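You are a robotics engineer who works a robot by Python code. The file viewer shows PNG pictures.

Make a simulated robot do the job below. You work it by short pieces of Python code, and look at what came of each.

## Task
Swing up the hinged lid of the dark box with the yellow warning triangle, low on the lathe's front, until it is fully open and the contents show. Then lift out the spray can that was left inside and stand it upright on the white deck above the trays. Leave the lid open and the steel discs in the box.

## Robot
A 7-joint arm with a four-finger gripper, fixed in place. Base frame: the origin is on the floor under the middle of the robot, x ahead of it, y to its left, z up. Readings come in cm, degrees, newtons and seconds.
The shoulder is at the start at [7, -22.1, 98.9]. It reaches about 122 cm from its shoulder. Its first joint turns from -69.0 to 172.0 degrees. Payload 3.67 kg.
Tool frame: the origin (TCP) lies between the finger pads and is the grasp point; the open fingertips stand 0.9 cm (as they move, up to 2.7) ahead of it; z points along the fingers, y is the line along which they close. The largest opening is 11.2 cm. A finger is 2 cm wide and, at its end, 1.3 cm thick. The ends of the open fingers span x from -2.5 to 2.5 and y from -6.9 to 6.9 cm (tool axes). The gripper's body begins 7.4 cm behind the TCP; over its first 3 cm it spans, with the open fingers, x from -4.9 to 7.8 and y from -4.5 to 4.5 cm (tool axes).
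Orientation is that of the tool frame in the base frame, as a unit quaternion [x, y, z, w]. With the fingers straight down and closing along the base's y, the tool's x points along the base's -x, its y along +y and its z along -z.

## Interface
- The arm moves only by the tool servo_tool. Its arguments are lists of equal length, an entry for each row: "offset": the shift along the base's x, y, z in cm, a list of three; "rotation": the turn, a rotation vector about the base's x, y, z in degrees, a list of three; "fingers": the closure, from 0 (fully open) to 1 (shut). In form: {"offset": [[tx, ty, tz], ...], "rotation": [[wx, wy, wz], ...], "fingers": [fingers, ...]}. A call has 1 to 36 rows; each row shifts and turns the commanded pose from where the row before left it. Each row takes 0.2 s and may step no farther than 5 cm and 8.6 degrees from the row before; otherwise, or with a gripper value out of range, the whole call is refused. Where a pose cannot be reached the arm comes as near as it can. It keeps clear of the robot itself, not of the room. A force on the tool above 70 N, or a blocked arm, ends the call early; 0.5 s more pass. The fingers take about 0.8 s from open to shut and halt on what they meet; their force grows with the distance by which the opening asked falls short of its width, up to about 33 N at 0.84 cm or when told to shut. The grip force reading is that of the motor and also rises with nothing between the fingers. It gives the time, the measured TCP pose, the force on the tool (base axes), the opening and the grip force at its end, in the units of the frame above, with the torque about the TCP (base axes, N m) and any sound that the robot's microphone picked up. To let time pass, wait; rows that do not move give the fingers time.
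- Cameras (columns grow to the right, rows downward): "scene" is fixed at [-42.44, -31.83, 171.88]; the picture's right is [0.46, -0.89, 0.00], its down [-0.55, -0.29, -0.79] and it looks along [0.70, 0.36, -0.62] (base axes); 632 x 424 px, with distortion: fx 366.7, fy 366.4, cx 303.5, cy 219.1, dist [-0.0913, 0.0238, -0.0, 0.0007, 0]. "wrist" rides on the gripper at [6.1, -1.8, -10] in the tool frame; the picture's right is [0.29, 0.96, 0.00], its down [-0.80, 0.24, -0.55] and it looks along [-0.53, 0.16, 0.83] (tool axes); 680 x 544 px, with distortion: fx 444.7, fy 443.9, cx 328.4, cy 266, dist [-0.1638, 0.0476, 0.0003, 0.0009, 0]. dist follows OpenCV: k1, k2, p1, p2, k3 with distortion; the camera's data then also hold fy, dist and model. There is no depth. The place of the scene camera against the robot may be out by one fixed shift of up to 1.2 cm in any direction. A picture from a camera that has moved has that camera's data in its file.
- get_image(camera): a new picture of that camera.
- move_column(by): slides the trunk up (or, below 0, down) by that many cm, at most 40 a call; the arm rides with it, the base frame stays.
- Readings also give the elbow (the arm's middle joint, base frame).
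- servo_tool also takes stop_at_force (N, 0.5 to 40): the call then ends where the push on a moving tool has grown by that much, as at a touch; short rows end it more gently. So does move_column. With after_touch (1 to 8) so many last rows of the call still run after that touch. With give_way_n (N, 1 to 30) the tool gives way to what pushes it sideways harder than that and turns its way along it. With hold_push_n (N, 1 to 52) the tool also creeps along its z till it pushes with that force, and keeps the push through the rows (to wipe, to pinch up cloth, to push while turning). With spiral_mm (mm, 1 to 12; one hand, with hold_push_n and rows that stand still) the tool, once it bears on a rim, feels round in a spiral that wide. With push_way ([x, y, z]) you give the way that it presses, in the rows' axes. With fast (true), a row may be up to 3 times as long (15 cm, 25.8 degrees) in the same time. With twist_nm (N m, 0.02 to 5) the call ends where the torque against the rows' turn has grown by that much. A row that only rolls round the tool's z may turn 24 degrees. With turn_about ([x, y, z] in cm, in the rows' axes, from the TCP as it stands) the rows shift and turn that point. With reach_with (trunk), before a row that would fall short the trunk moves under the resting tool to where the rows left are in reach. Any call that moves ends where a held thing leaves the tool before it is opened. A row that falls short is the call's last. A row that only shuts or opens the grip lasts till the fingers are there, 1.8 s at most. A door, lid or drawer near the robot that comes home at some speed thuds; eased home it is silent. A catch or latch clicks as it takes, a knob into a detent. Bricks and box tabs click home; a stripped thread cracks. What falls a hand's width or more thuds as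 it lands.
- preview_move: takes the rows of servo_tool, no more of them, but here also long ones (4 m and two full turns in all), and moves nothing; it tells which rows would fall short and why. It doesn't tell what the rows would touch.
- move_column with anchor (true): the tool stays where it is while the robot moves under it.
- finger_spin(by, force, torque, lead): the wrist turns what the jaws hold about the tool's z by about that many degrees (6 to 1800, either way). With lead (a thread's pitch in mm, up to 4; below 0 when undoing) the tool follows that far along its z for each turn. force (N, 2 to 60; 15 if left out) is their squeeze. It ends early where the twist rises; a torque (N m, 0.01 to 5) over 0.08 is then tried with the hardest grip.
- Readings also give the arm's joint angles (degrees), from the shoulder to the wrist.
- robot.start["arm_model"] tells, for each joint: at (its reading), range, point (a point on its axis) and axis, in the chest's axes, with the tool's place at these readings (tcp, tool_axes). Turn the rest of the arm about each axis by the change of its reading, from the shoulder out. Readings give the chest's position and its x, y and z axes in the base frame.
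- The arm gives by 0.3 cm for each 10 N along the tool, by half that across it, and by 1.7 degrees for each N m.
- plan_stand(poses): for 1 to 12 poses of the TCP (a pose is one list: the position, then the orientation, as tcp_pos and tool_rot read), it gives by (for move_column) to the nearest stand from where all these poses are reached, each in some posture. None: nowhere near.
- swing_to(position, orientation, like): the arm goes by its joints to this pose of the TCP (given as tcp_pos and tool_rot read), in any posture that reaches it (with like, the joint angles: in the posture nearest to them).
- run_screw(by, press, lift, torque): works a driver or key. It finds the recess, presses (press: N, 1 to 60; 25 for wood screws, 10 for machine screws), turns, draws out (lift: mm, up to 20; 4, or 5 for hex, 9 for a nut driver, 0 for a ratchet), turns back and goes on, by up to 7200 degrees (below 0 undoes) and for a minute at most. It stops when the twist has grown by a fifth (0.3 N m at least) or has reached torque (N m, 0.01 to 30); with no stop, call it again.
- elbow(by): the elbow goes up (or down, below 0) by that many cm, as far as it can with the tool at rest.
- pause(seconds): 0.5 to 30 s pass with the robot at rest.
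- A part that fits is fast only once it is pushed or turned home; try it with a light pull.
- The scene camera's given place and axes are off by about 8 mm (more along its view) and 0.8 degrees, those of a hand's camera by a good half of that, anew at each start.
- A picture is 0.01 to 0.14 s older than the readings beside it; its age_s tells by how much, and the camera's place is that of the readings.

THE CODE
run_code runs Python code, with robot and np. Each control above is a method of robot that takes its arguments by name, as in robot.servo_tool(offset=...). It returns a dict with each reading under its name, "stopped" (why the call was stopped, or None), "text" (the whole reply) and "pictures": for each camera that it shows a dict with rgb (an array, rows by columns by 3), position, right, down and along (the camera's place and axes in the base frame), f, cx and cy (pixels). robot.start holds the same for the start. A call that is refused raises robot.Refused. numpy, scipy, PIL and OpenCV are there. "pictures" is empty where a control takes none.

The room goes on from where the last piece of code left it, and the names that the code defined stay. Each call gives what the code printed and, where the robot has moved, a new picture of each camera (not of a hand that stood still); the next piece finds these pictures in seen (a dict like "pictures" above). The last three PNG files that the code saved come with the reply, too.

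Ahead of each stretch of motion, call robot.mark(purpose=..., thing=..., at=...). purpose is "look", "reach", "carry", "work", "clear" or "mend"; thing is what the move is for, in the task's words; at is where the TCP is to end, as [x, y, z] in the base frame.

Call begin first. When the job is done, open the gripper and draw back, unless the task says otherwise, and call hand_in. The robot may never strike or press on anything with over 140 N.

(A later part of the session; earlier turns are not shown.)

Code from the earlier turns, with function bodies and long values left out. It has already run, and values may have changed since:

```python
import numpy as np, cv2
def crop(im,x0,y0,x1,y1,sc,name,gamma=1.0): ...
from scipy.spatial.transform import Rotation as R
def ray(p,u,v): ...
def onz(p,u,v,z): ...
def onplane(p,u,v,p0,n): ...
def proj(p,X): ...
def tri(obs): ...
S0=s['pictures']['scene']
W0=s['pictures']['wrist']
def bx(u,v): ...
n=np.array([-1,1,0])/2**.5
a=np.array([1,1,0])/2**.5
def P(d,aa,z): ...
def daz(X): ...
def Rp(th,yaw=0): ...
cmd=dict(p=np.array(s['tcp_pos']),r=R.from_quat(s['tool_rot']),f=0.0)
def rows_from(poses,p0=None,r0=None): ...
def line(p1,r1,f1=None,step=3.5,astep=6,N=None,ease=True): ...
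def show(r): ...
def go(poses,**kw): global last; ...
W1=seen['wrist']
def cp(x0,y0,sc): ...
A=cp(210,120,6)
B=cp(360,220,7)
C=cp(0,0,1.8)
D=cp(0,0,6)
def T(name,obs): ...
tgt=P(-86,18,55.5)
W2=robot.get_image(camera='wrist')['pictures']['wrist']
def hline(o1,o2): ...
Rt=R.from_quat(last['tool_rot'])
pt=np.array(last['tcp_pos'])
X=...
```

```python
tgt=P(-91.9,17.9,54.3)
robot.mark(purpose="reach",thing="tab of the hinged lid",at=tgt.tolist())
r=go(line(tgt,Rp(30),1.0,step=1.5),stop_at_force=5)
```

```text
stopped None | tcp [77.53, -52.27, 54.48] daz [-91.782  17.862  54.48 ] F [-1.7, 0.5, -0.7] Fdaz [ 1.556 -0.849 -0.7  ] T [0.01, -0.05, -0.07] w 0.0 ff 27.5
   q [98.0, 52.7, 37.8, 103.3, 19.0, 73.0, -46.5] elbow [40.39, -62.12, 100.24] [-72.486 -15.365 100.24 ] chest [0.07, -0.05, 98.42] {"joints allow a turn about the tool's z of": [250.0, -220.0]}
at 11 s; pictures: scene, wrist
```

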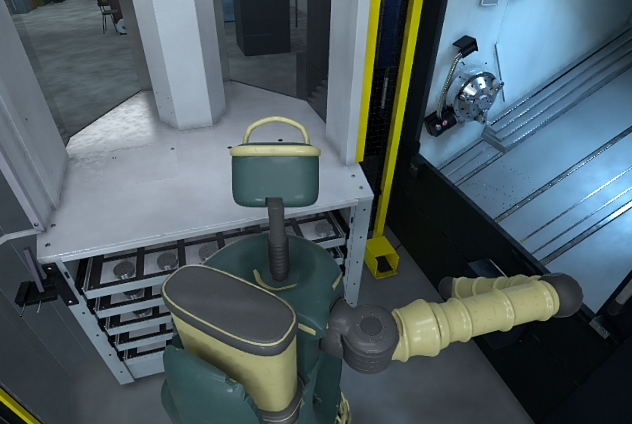

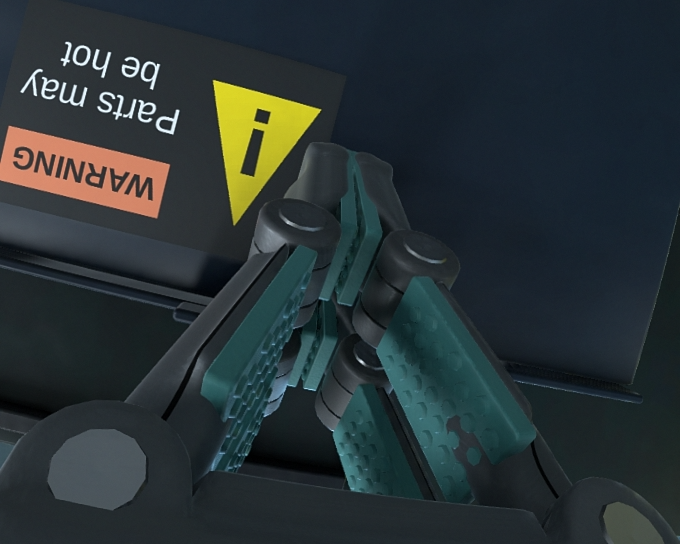

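```python
W3=seen['wrist']
Kt=np.array([-2.45,0,1.7]);H=np.array([-106.1,57.2])
print('K now',daz(cmd['p']+cmd['r'].apply(Kt)))
def arcpose(psi,rad,th,f=1.0):
    K=P(H[0]+rad*np.cos(np.radians(psi)),17.9,H[1]+rad*np.sin(np.radians(psi)))
    rr=Rp(th);return (K-rr.apply(Kt),rr,f)
def th_of(psi): return np.interp(psi,[0,15,45,90],[30,30,40,60])
def rad_of(psi): return np.interp(psi,[0,15,90],[11.65,11.2,11.2])
ps=[arcpose(x,rad_of(x),th_of(x)) for x in [-4,0,5,10,15,20,25,30,35,40,45]]
robot.mark(purpose="work",thing="hinged lid of the dark box",at=arcpose(90,11.2,60)[0].tolist())
r=go(ps,stop_at_force=15)
```

```text
K now [-94.597  17.9    55.572]
stopped None | tcp [79.9, -54.71, 64.33] daz [-95.184  17.812  64.33 ] F [-3.2, 3.1, -4.5] Fdaz [ 4.455 -0.071 -4.5  ] T [0.14, 0.09, -0.01] w 0.0 ff 25.6
   q [111.1, 58.2, 38.0, 104.4, 36.1, 64.5, -64.1] elbow [35.58, -65.34, 106.4] [-71.361 -21.043 106.4  ] chest [0.1, -0.09, 98.37] {"joints allow a turn about the tool's z of": [260.0, -260.0]}
at 15 s; pictures: scene, wrist
```

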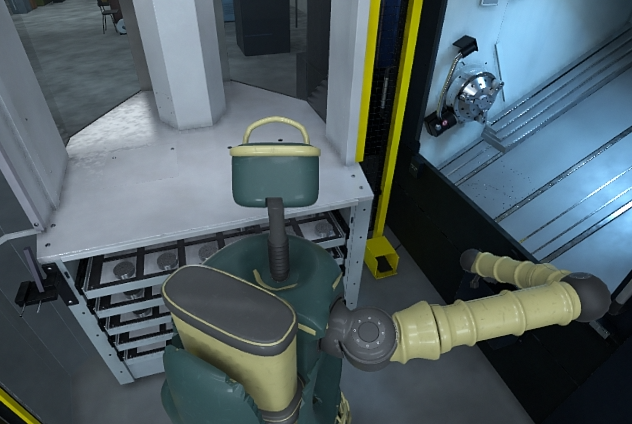

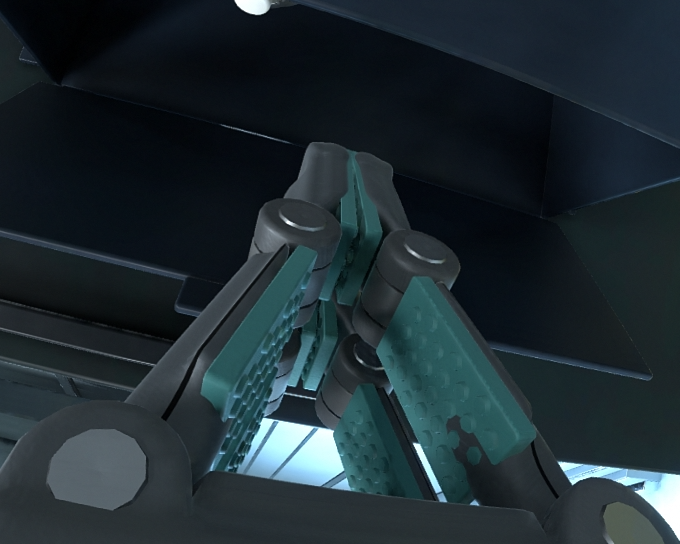

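```python
W4=seen['wrist']
crop(W4['rgb'],0,0,680,544,1.8,'c.png',0.45)
T('lid back L',[(W4,553,219),(W1,*B(410,752))])
X=daz(onplane(W4,652,378,a*33.14,a));print(X,np.degrees(np.arctan2(X[2]-H[1],X[0]-H[0])),np.hypot(X[2]-H[1],X[0]-H[0]))
X=daz(onplane(W4,176,309,a*14.14,a));print(X,np.degrees(np.arctan2(X[2]-H[1],X[0]-H[0])),np.hypot(X[2]-H[1],X[0]-H[0]))
print(daz(onplane(W4,553,219,a*33.14,a)),daz(onz(W4,40,82,57.1)),daz(onz(W4,58,84,56.8)),daz(onz(W4,541,215,56.8)))
```

```text
lid back L [-107.278   33.73    56.275] [0.01, 0.01]
[-98.02   33.14   65.369] 45.313597436800485 11.489443761760427
[-97.22   14.14   66.546] 46.464692552015855 12.891427347781951
[-106.473   33.14    56.599] [-106.202    2.639   57.1  ] [-106.639    3.371   56.8  ] [-105.98    31.878   56.8  ]
at 15 s; pictures: c.png
```

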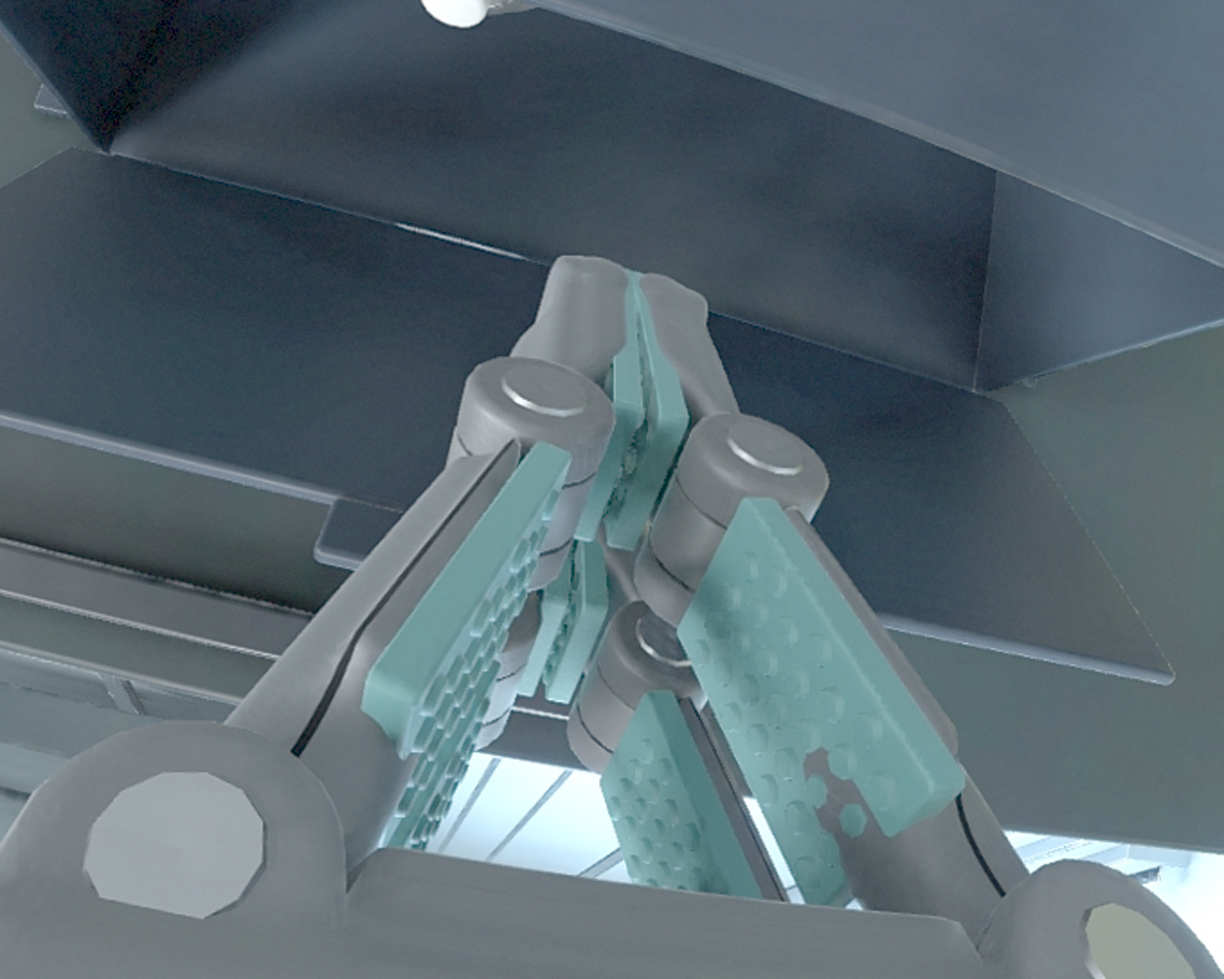

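```python
ang=[50,55,60,65,70,74,77]+list(np.arange(79,98.1,1.25))
ps=[arcpose(x,rad_of(x),th_of(x)) for x in ang]
r=go(ps,stop_at_force=5)
K=daz(np.array(r['tcp_pos'])+R.from_quat(r['tool_rot']).apply(Kt));print(K,np.degrees(np.arctan2(K[2]-H[1],K[0]-H[0])))
```

```text
t: 20.4
tcp_pos: [84.91, -59.4, 68.63]
tool_rot: [0.369, 0.89, -0.103, 0.249]
ft_force: [-1.7, 2.5, 0.6]
wrist_torque: [0.02, -0.01, 0.05]
gripper_width: 0.0
finger_force: 25.8
joint angles: [114.6, 57.4, 41.1, 89.1, 69.5, 55.7, -94.1]
elbow: [35.35, -64.57, 108.42]
joints allow a turn about the tool's z of: [270.0, -80.0]
trunk travel left (down, up): [-43.2, 40.8]
chest position: [0.07, -0.08, 98.43]
chest axes: [[1.0, 0.0, -0.0002], [0.0, 1.0, 0.0007], [0.0002, -0.0007, 1.0]]
stopped in row 16: the force on the tool changed by as much as was asked; the commanded pose now lies on the row's line, as far along as the tool got
stopped stopped in row 16: the force on the tool changed by as much as was asked; the commanded pose now lies on the row's line, as far along as the tool got | tcp [84.91, -59.4, 68.63] daz [-102.043   18.038   68.63 ] F [-1.7, 2.5, 0.6] Fdaz [2.97  0.566 0.6  ] T [0.02, -0.01, 0.05] w 0.0 ff 25.8
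   q [114.6, 57.4, 41.1, 89.1, 69.5, 55.7, -94.1] elbow [35.35, -64.57, 108.42] [-70.654 -20.662 108.42 ] chest [0.07, -0.08, 98.43] {"joints allow a turn about the tool's z of": [270.0, -80.0], 'stopped in row 16': "the force on the tool changed by as much as was asked; the commanded pose now lies on the row's line, as far along as the tool got"}
[-105.019   18.037   68.448] 84.51038566247301
at 20 s; pictures: scene, wrist
```

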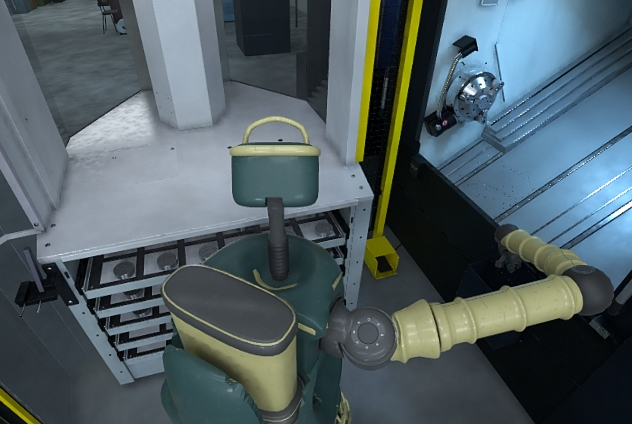

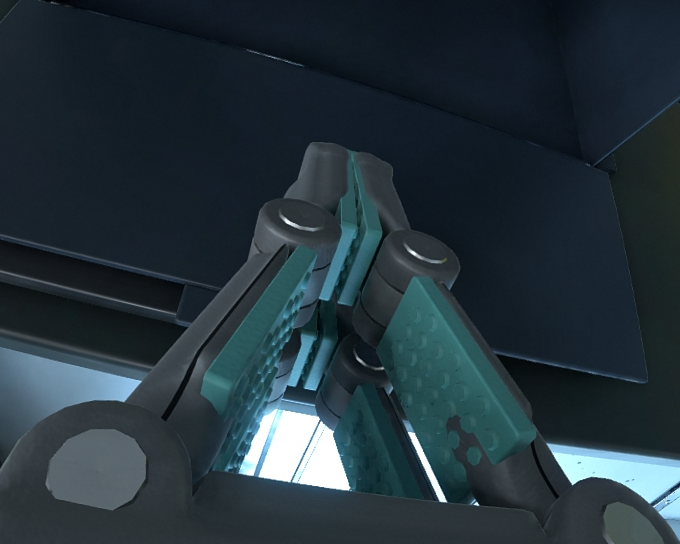

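```python
W5=seen['wrist']
crop(W5['rgb'],0,0,680,544,1.8,'c.png',0.45)
crop(W5['rgb'],110,250,260,360,7,'a.png',0.45)
def lidang(W,u,v,aa):
    X=daz(onplane(W,u,v,a*aa,a));print(X,np.degrees(np.arctan2(X[2]-H[1],X[0]-H[0])),np.hypot(X[2]-H[1],X[0]-H[0]))
lidang(W5,647,382,33.14);lidang(W5,176,323,14.14)
print(daz(onplane(W5,609,173,a*33.14,a)))
print('rail',hline((W5,100,294),(W2,*C(100,677))),hline((W5,100,294),(W1,*C(400,765))),hline((W5,100,294),(W4,*C(100,617))))
```

```text
[-105.492   33.14    68.831] 87.00663766713753 11.646514244881304
[-106.766   14.14    69.996] 92.97832035588303 12.81323205140314
[-105.716   33.14    57.514]
rail [-106.809   69.622] [-108.241   69.213] [-106.034   69.843]
at 20 s; pictures: c.png, a.png
```

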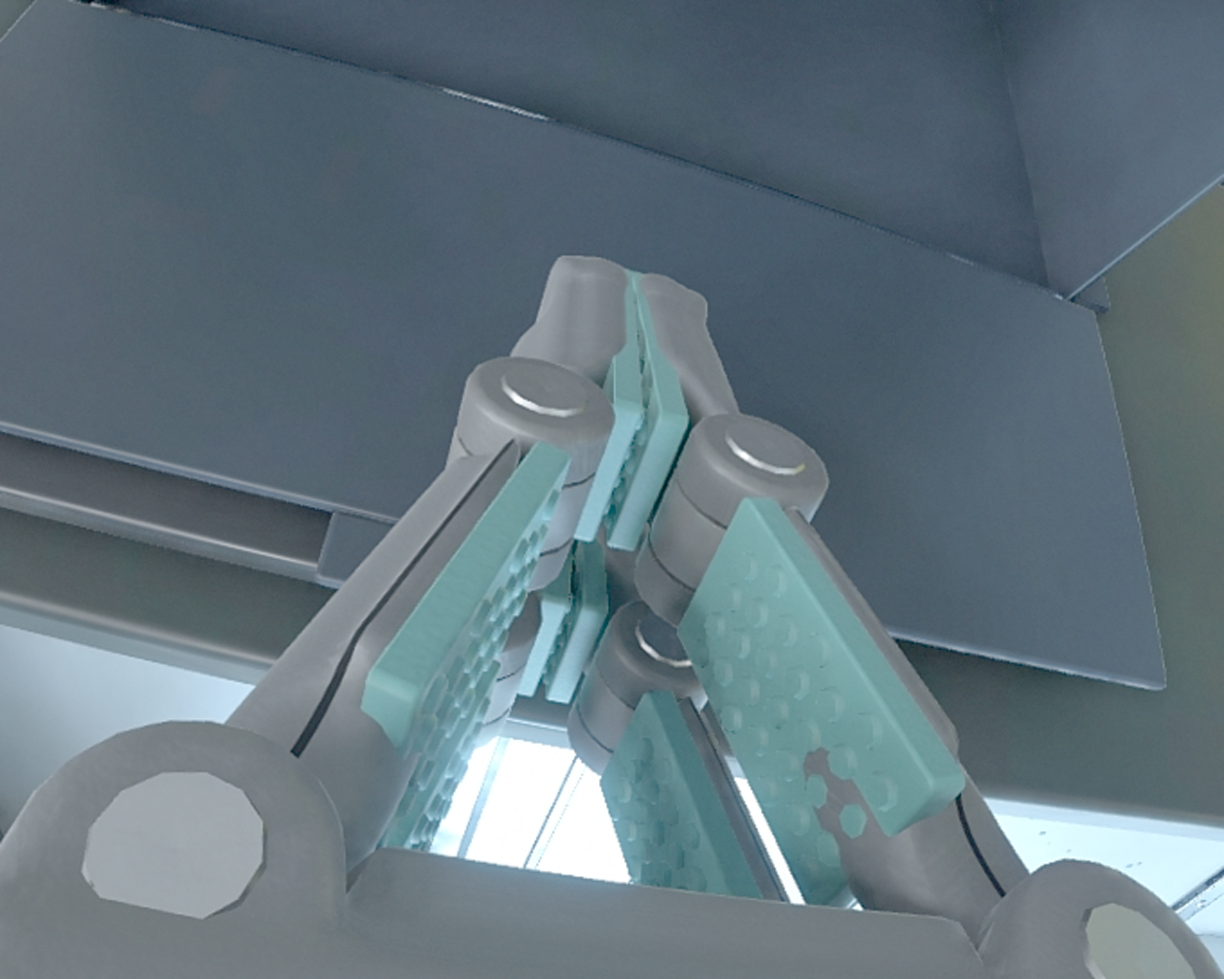

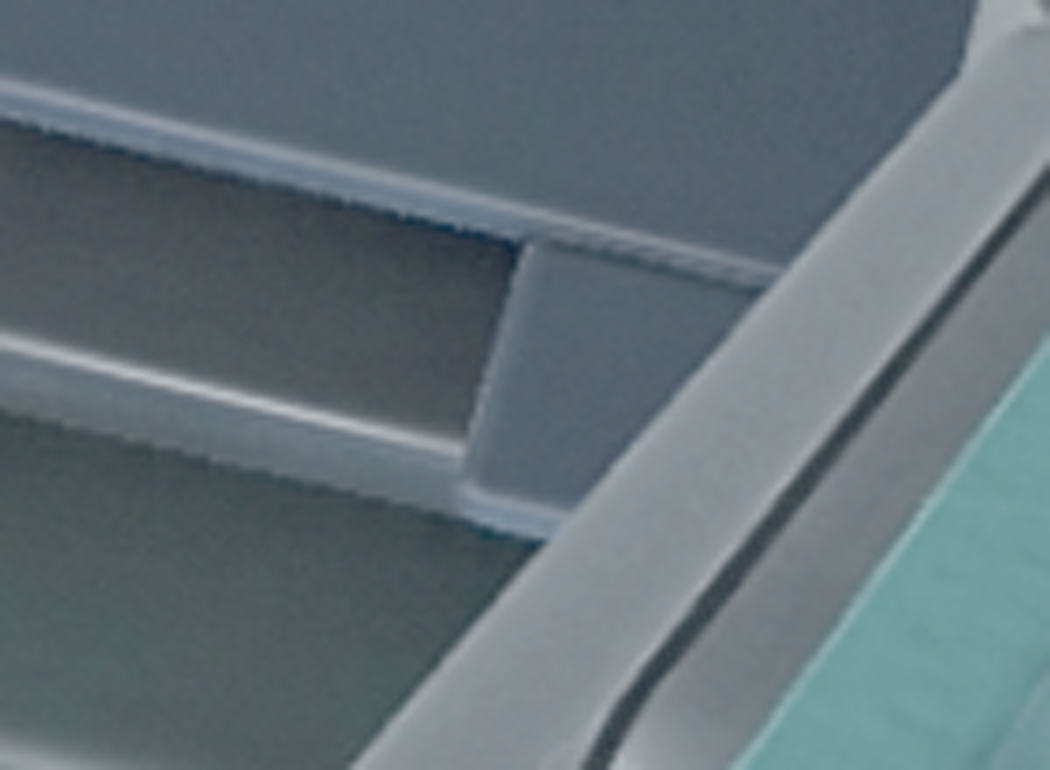

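```python
ps=[arcpose(x,11.28,58.8) for x in np.arange(85.5,96,1.0)]
r=go(ps,stop_at_force=7)
K=daz(np.array(r['tcp_pos'])+R.from_quat(r['tool_rot']).apply(Kt));print(K,np.degrees(np.arctan2(K[2]-H[1],K[0]-H[0])))
```

```text
t: 21.5
tcp_pos: [84.89, -59.42, 68.61]
tool_rot: [0.368, 0.89, -0.103, 0.25]
ft_force: [-2.5, 2.5, 1.0]
wrist_torque: [0.0, 0.0, 0.03]
gripper_width: 0.0
finger_force: 25.6
joint angles: [114.7, 57.4, 41.0, 89.1, 69.6, 55.6, -94.1]
elbow: [35.35, -64.57, 108.42]
joints allow a turn about the tool's z of: [270.0, -80.0]
trunk travel left (down, up): [-43.2, 40.8]
chest position: [0.07, -0.07, 98.43]
chest axes: [[1.0, -0.0001, -0.0002], [0.0001, 1.0, 0.0006], [0.0002, -0.0006, 1.0]]
stopped in row 3: the force on the tool changed by as much as was asked; the commanded pose now lies on the row's line, as far along as the tool got
stopped stopped in row 3: the force on the tool changed by as much as was asked; the commanded pose now lies on the row's line, as far along as the tool got | tcp [84.89, -59.42, 68.61] daz [-102.043   18.01    68.61 ] F [-2.5, 2.5, 1.0] Fdaz [3.536 0.    1.   ] T [0.0, 0.0, 0.03] w 0.0 ff 25.6
   q [114.7, 57.4, 41.0, 89.1, 69.6, 55.6, -94.1] elbow [35.35, -64.57, 108.42] [-70.654 -20.662 108.42 ] chest [0.07, -0.07, 98.43] {"joints allow a turn about the tool's z of": [270.0, -80.0], 'stopped in row 3': "the force on the tool changed by as much as was asked; the commanded pose now lies on the row's line, as far along as the tool got"}
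[-105.019   18.014   68.434] 84.50532816987104
at 22 s; pictures: scene, wrist
```

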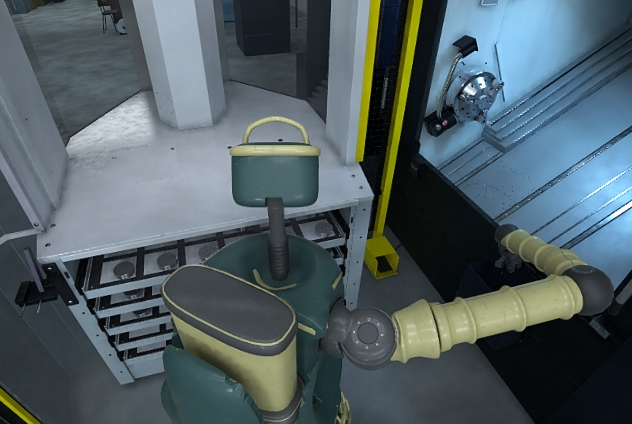

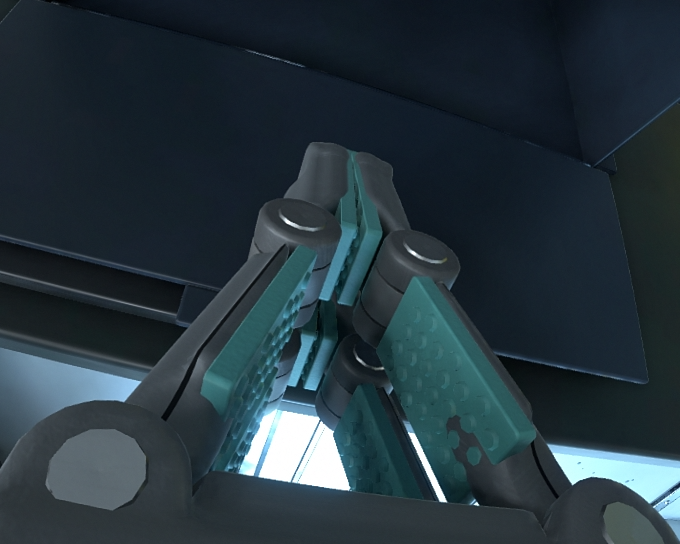

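```python
for d in (-98,-100.5,-103): print(daz(onplane(W4,254,4,n*d,n)))
ac=daz(onplane(W4,254,4,n*-100.5,n))[1]
tgt=P(-99.3,ac,66)
robot.mark(purpose="reach",thing="spray can",at=tgt.tolist())
ps=line(tgt,Rp(90),0.0,step=2,astep=4.5)
N=len(ps);ps=[(p,rr,np.interp(i,[1,N-1],[1,0])) for i,(p,rr,f) in enumerate(ps)]
r=go(ps)
W6=robot.get_image(camera='wrist')['pictures']['wrist']
crop(W6['rgb'],0,0,680,544,1.8,'c.png',0.55);print(daz(W6['position']))
```

```text
[-98.     13.675  55.297]
[-100.5     13.262   53.451]
[-103.      12.849   51.605]
stopped None | tcp [79.53, -61.1, 66.02] daz [-99.44   13.032  66.02 ] F [0.4, 0.0, -0.7] Fdaz [-0.283  0.283 -0.7  ] T [0.04, -0.03, -0.02] w 11.18 ff 0.0
   q [109.2, 59.3, 47.2, 76.4, 107.0, 67.8, -125.1] elbow [34.92, -65.36, 105.38] [-70.909 -21.524 105.38 ] chest [0.13, -0.18, 98.43] {"joints allow a turn about the tool's z of": [320.0, -40.0]}
[-93.246  11.349  75.95 ]
at 24 s; pictures: scene, wrist, c.png
```

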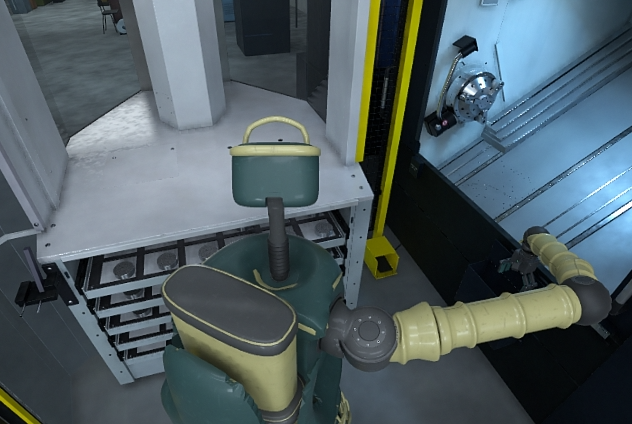

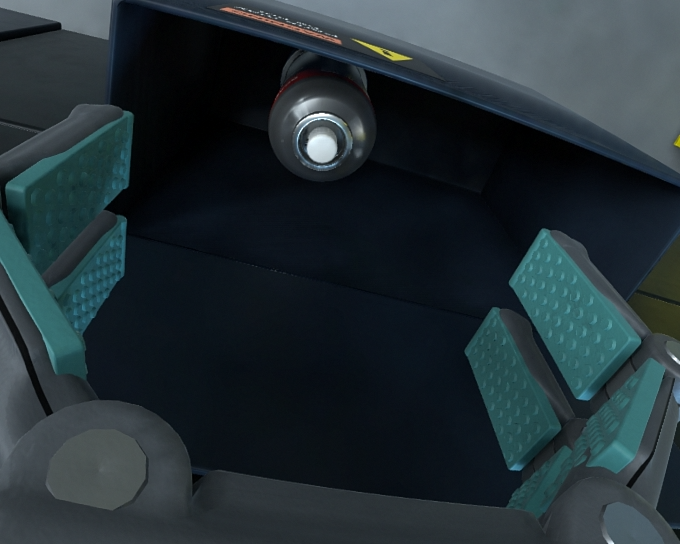

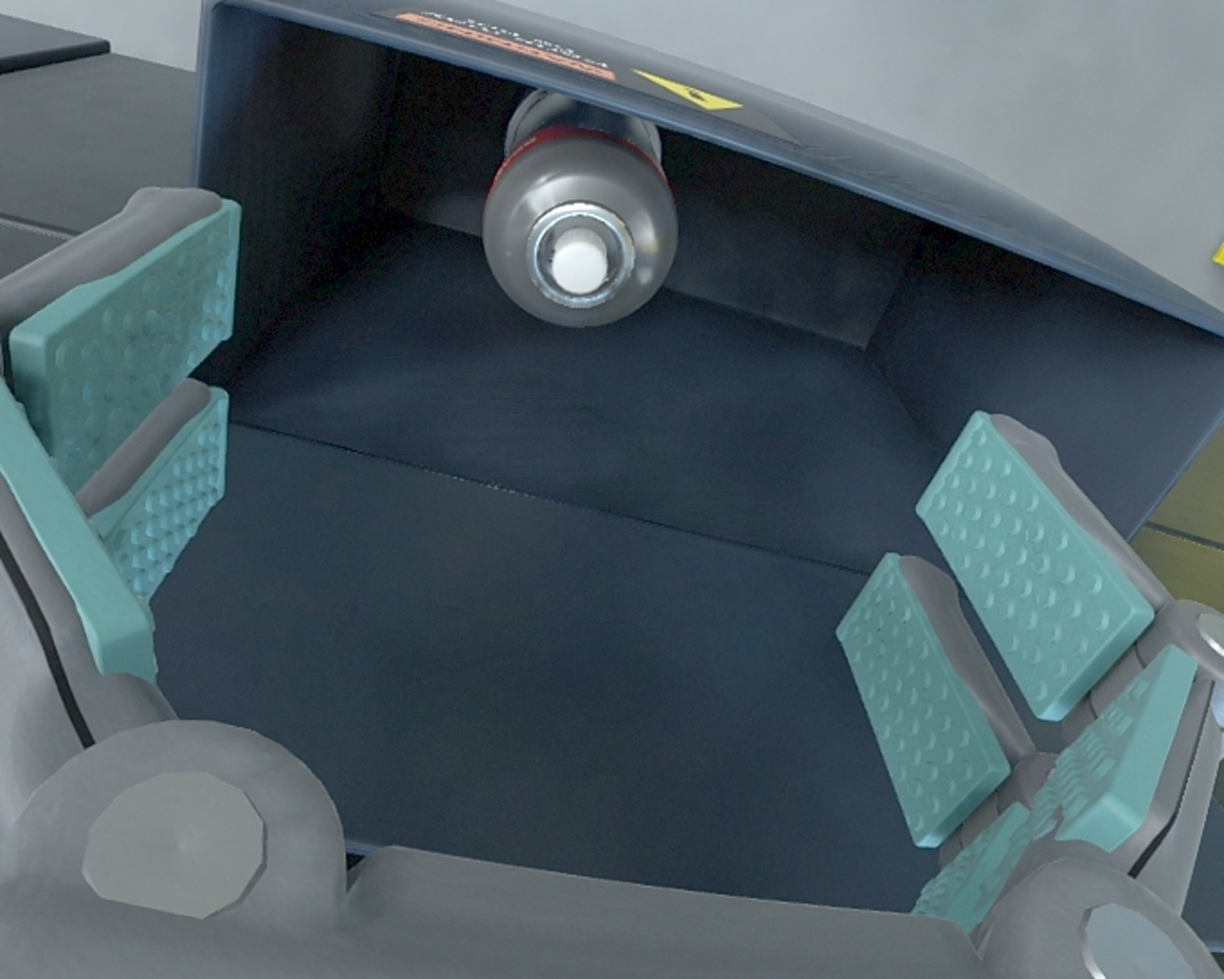

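```python
ims=[robot.get_image(camera='wrist')['pictures']['wrist']['rgb'].astype(float) for i in range(4)]
av=np.mean(ims,0)
crop(av,250,30,400,195,6,'a.png',0.55)
crop(W4['rgb'],220,0,320,40,10,'b.png',0.9)
X=T('nozzle',[(W4,252.5,3),(W6,*C(579,267))])
```

```text
nozzle [-100.375   13.173   53.502] [0.04, 0.04]
at 24 s; pictures: a.png, b.png
```

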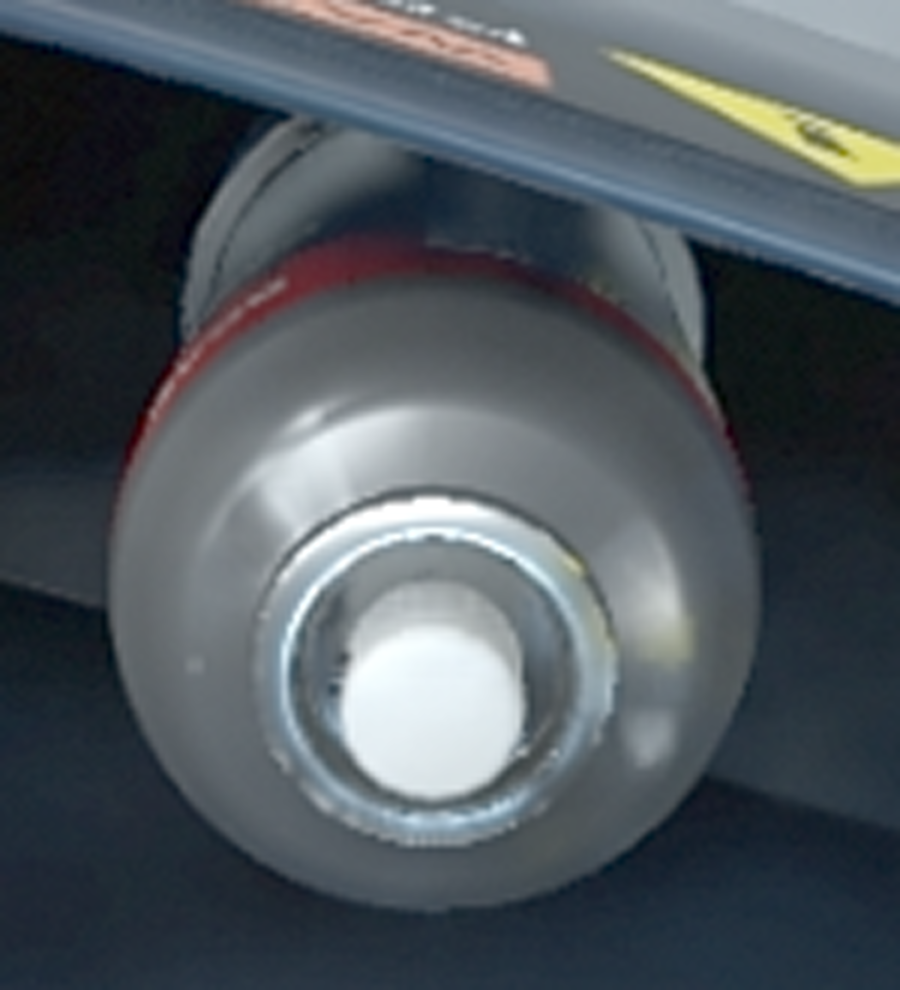

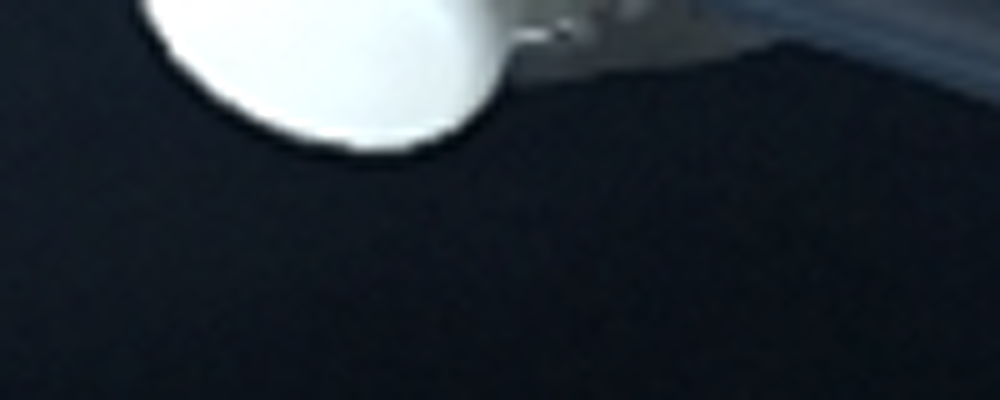

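```python
from scipy.optimize import least_squares
E=cp(250,30,6)
def circ(W,uvs,z):
    Q=np.array([daz(onz(W,*uv,z))[:2] for uv in uvs])
    f=least_squares(lambda c:np.linalg.norm(Q-c[:2],axis=1)-c[2],[*Q.mean(0),3]);return f.x,np.abs(f.fun).max()
body=[E(*x) for x in [(108,600),(150,750),(250,860),(435,912),(620,855),(720,750),(761,600),(435,275),(250,335),(640,340)]]
rim=[E(*x) for x in [(256,670),(435,848),(617,670),(435,493)]]
noz=[E(*x) for x in [(342,712),(433,800),(525,712),(433,625)]]
disc=[E(*x) for x in [(182,330),(195,240),(240,165),(295,120),(690,250),(706,320),(703,370)]]
for z in (49,50,51): print('body',z,circ(W6,body,z))
for z in (52,52.5): print('rim',z,circ(W6,rim,z))
print('noz',circ(W6,noz,53.5))
for z in (36,38,40,42): print('disc',z,circ(W6,disc,z))
print('box rim',[daz(onz(W6,*C(*uv),56.7)) for uv in [(216,8),(203,170),(600,108),(1000,252),(1215,410)]])
print('floor corner',daz(onplane(W6,*C(866,347),a*32,a)),daz(onplane(W6,*C(866,347),n*-106.2,n)))
print('lid bottom',daz(onplane(W6,*C(500,490),n*-105.7,n)),'lid top',daz(onplane(W6,*C(360,846),n*-105.2,n)))
```

```text
body 49 (array([-100.743,   13.228,    3.338]), np.float64(0.04652079814307042))
body 50 (array([-100.465,   13.158,    3.214]), np.float64(0.04479460904107402))
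body 51 (array([-100.187,   13.089,    3.09 ]), np.float64(0.04306841994092814))
rim 52 (array([-100.5  ,   13.21 ,    1.671]), np.float64(0.01620077515542273))
rim 52.5 (array([-100.349,   13.171,    1.636]), np.float64(0.01586255448501861))
noz (array([-100.38 ,   13.165,    0.791]), np.float64(0.0013456581325216321))
disc 36 (array([-100.548,   13.13 ,    3.804]), np.float64(0.03602298746311661))
disc 38 (array([-100.183,   13.04 ,    3.613]), np.float64(0.034219583857510116))
disc 40 (array([-99.817,  12.951,   3.423]), np.float64(0.03241618025249515))
disc 42 (array([-99.452,  12.862,   3.232]), np.float64(0.03061277664318407))
box rim [array([-95.685,   3.394,  56.7  ]), array([-99.411,   3.423,  56.7  ]), array([-95.58 ,  12.272,  56.7  ]), array([-95.675,  22.935,  56.7  ]), array([-97.55 ,  32.101,  56.7  ])]
floor corner [-106.271   32.      33.632] [-106.2     31.888   33.862]
lid bottom [-105.7     12.489   57.714] lid top [-105.2     11.146   69.07 ]
at 24 s; pictures: none, as the robot has not moved
```

```python
tgt=P(-100.25,13.15,48.7)
robot.mark(purpose="reach",thing="spray can",at=tgt.tolist())
zs=np.linspace(66,48.7,19)[1:]
ps=[(P(np.interp(z,[48.7,51,58,66],[-100.25,-100.1,-99.4,-99.3]),13.15,z),Rp(np.interp(z,[61,66],[85,90])),np.interp(z,[56,66],[0.12,0])) for z in zs]
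print(robot.preview_move(**rows_from(ps))['text'])
r=go(ps,stop_at_force=5)
W7=robot.get_image(camera='wrist')['pictures']['wrist']
crop(W7['rgb'],0,0,680,544,1.8,'c.png',0.6);print(daz(W7['position']))
```

```text
every row is in reach
stopped None | tcp [80.23, -61.85, 48.69] daz [-100.466   12.997   48.69 ] F [-1.3, -0.4, -0.1] Fdaz [ 0.636 -1.202 -0.1  ] T [0.0, -0.01, -0.01] w 9.87 ff 0.0
   q [94.4, 54.3, 46.1, 70.1, 104.0, 51.2, -123.4] elbow [39.51, -63.02, 98.7] [-72.5   -16.624  98.7  ] chest [0.13, -0.17, 98.43] {"joints allow a turn about the tool's z of": [320.0, -50.0]}
[-93.43   11.151  58.12 ]
at 31 s; pictures: scene, wrist, c.png
```

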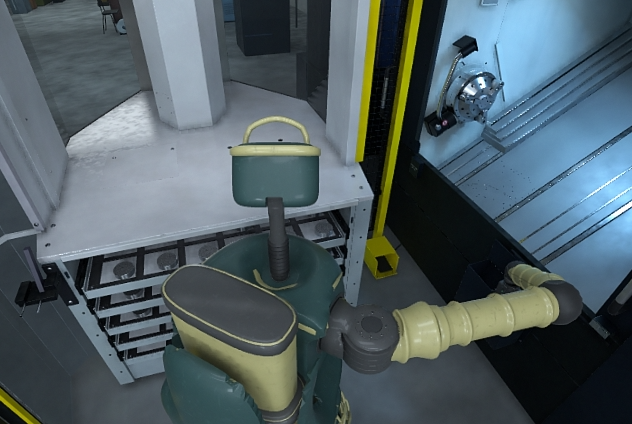

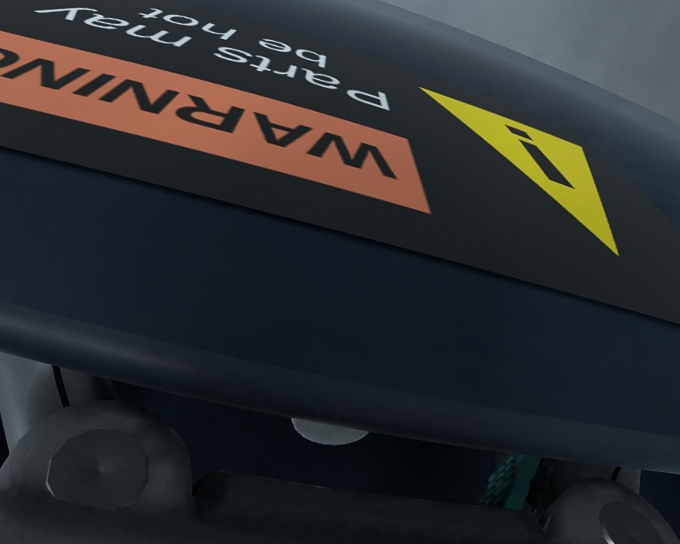

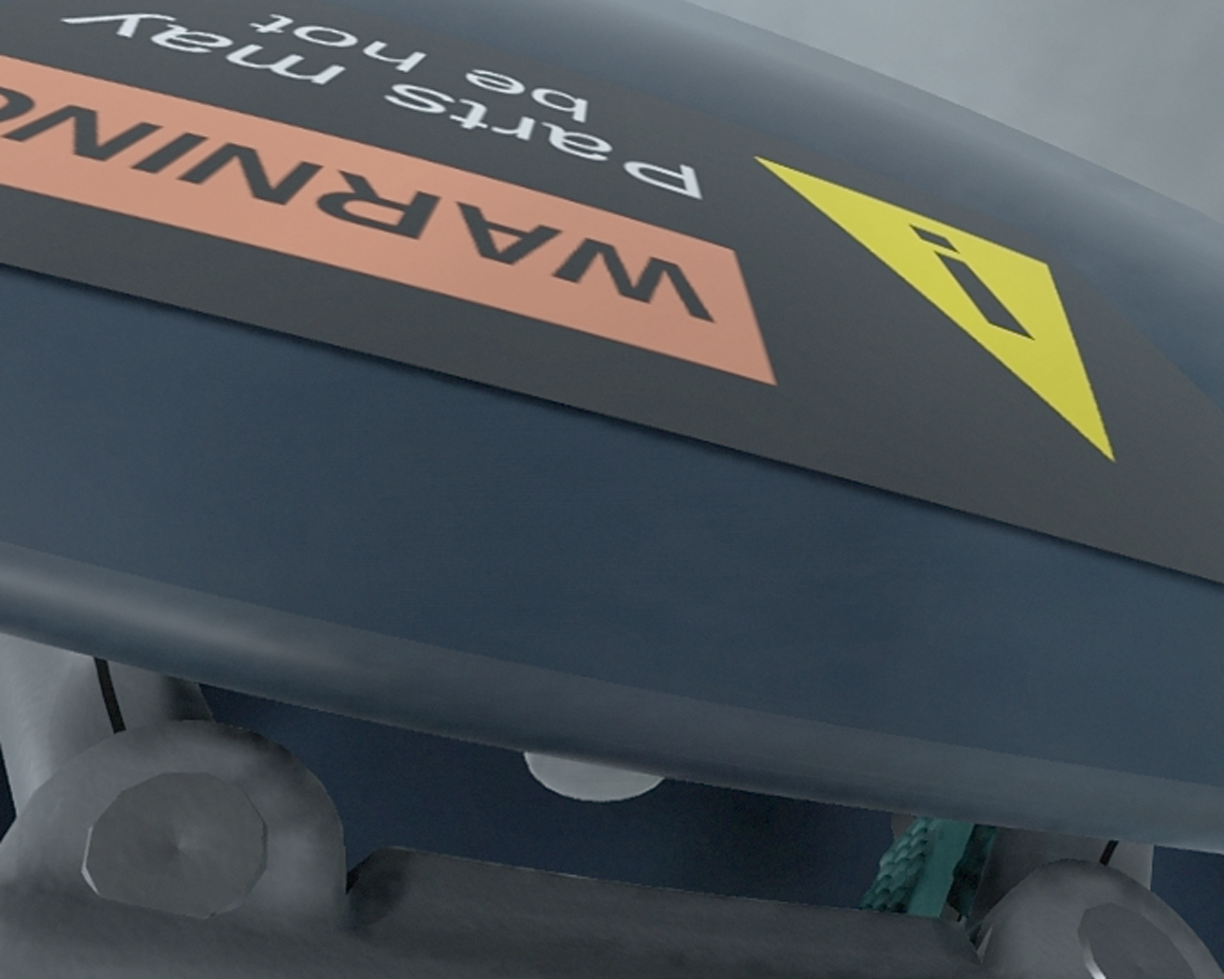

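```python
print(proj(W7,P(-100.38,13.165,53.5)),daz(onz(W7,*C(597,801),53.5)))
r=go([(cmd['p'],cmd['r'],f) for f in (0.32,0.42,0.5,0.6,0.6)])
```

```text
[[331.966 420.429]] [-101.234   13.415   53.5  ]
stopped None | tcp [80.26, -61.78, 48.8] daz [-100.437   13.067   48.8  ] F [0.7, 1.8, 1.4] Fdaz [0.778 1.768 1.4  ] T [0.04, 0.0, 0.02] w 6.5 ff 31.1
   q [94.3, 54.3, 46.2, 69.9, 104.4, 51.3, -123.8] elbow [39.55, -62.97, 98.39] [-72.493 -16.56   98.39 ] chest [0.12, -0.15, 98.43] {'mean force': [0.26, 0.76, 1.08], "joints allow a turn about the tool's z of": [320.0, -50.0]}
at 33 s; pictures: scene, wrist
```

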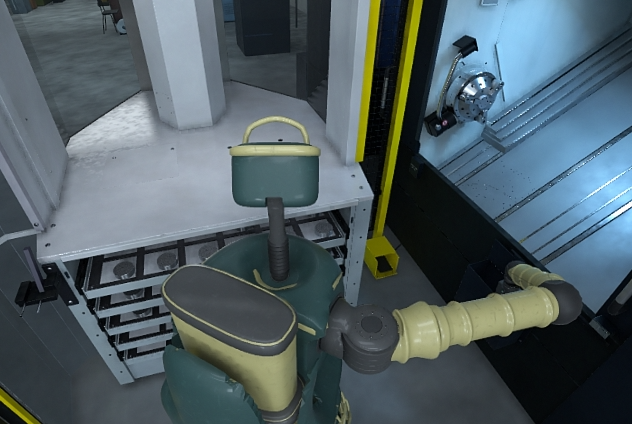

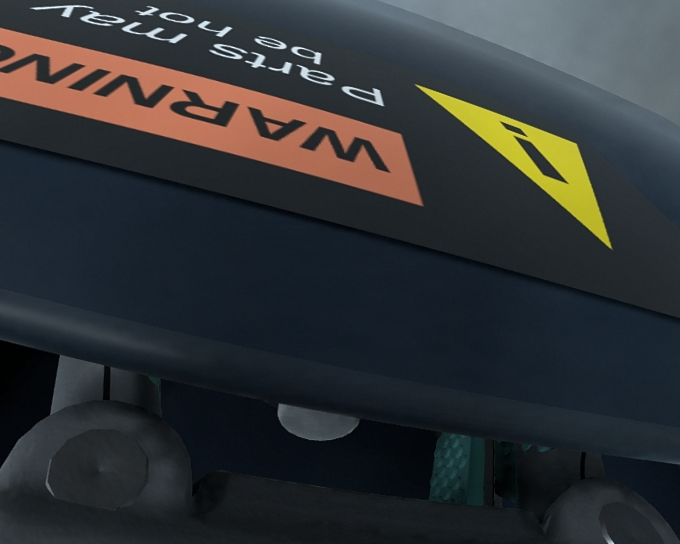

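```python
Rg=R.from_quat(last['tool_rot']);pg=np.array(last['tcp_pos'])
place=P(-30,63,104.4)
robot.mark(purpose="carry",thing="spray can",at=place.tolist())
zs=[49.3,50.3]+list(np.linspace(51.8,72,14))
ps=[(P(np.interp(z,[49.3,53,70,72],[-100.25,-99.85,-99.85,-99.5]),13.15,z),Rp(85),0.6) for z in zs]
r=go(ps,stop_at_force=12)
W8=robot.get_image(camera='wrist')['pictures']['wrist']
crop(W8['rgb'],0,0,680,544,1.8,'c.png',0.6)
```

```text
stopped None | tcp [79.65, -61.48, 71.95] daz [-99.794  12.848  71.95 ] F [-0.2, -0.1, -3.9] Fdaz [ 0.071 -0.212 -3.9  ] T [0.01, 0.0, 0.01] w 6.5 ff 30.7
   q [115.7, 61.0, 46.3, 80.5, 102.0, 69.7, -121.4] elbow [32.9, -66.45, 108.27] [-70.251 -23.723 108.27 ] chest [0.15, -0.18, 98.43] {"joints allow a turn about the tool's z of": [320.0, -50.0]}
at 43 s; pictures: scene, wrist, c.png
```

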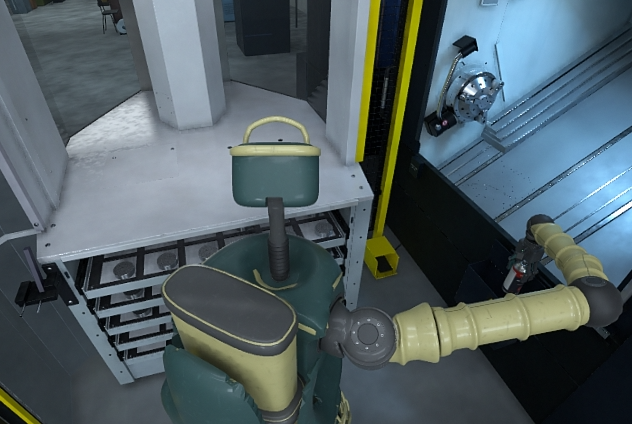

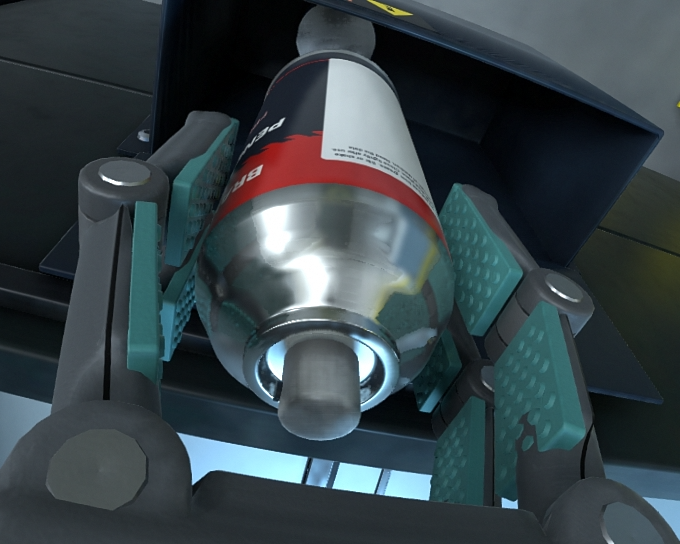

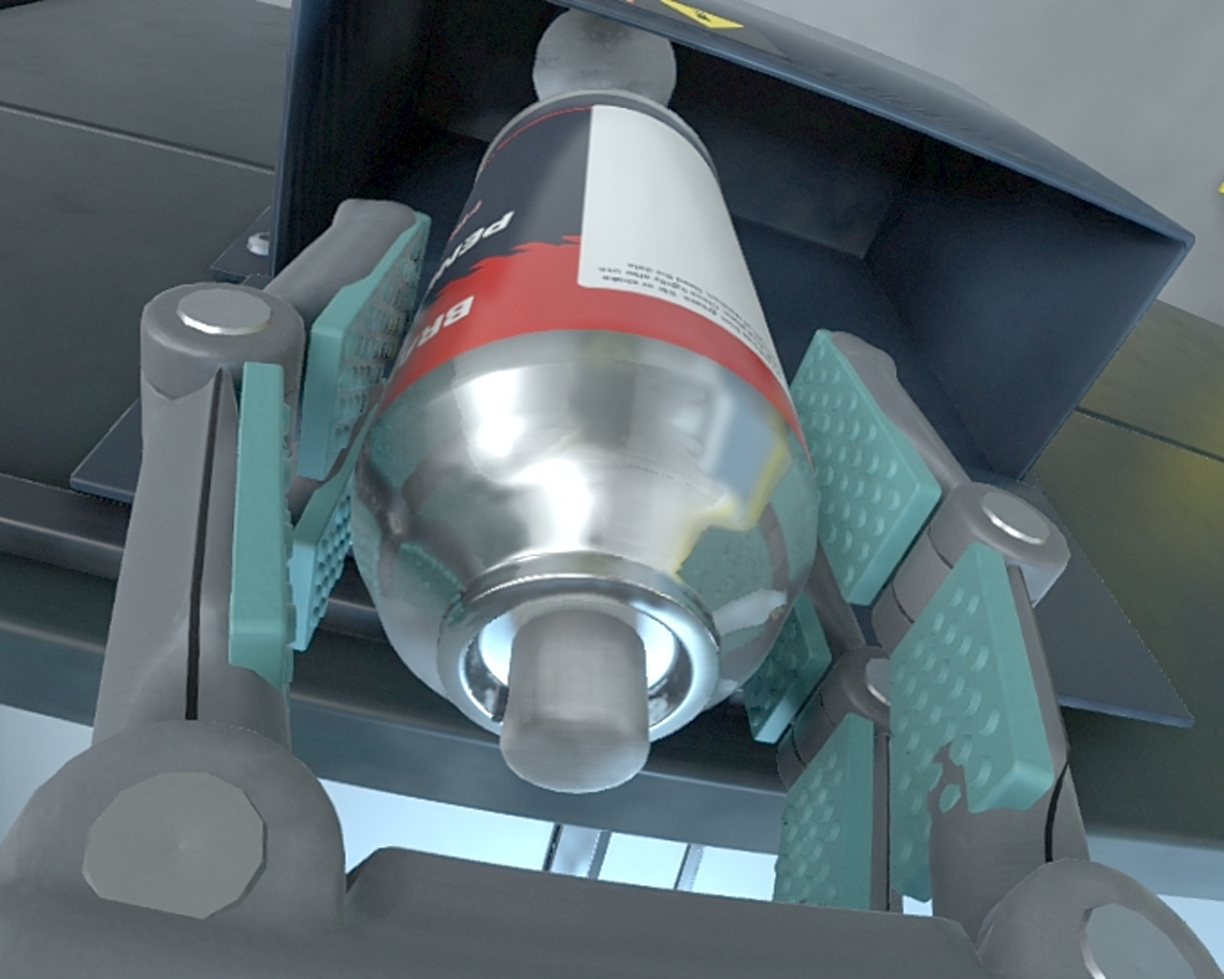

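```python
av=np.mean([robot.get_image(camera='wrist')['pictures']['wrist']['rgb'].astype(float) for i in range(4)],0)
crop(av,190,30,470,290,4,'a.png',0.5)
crop(seen['scene']['rgb'],470,200,580,310,9,'b.png',0.6)
```

```text
at 43 s; pictures: a.png, b.png
```

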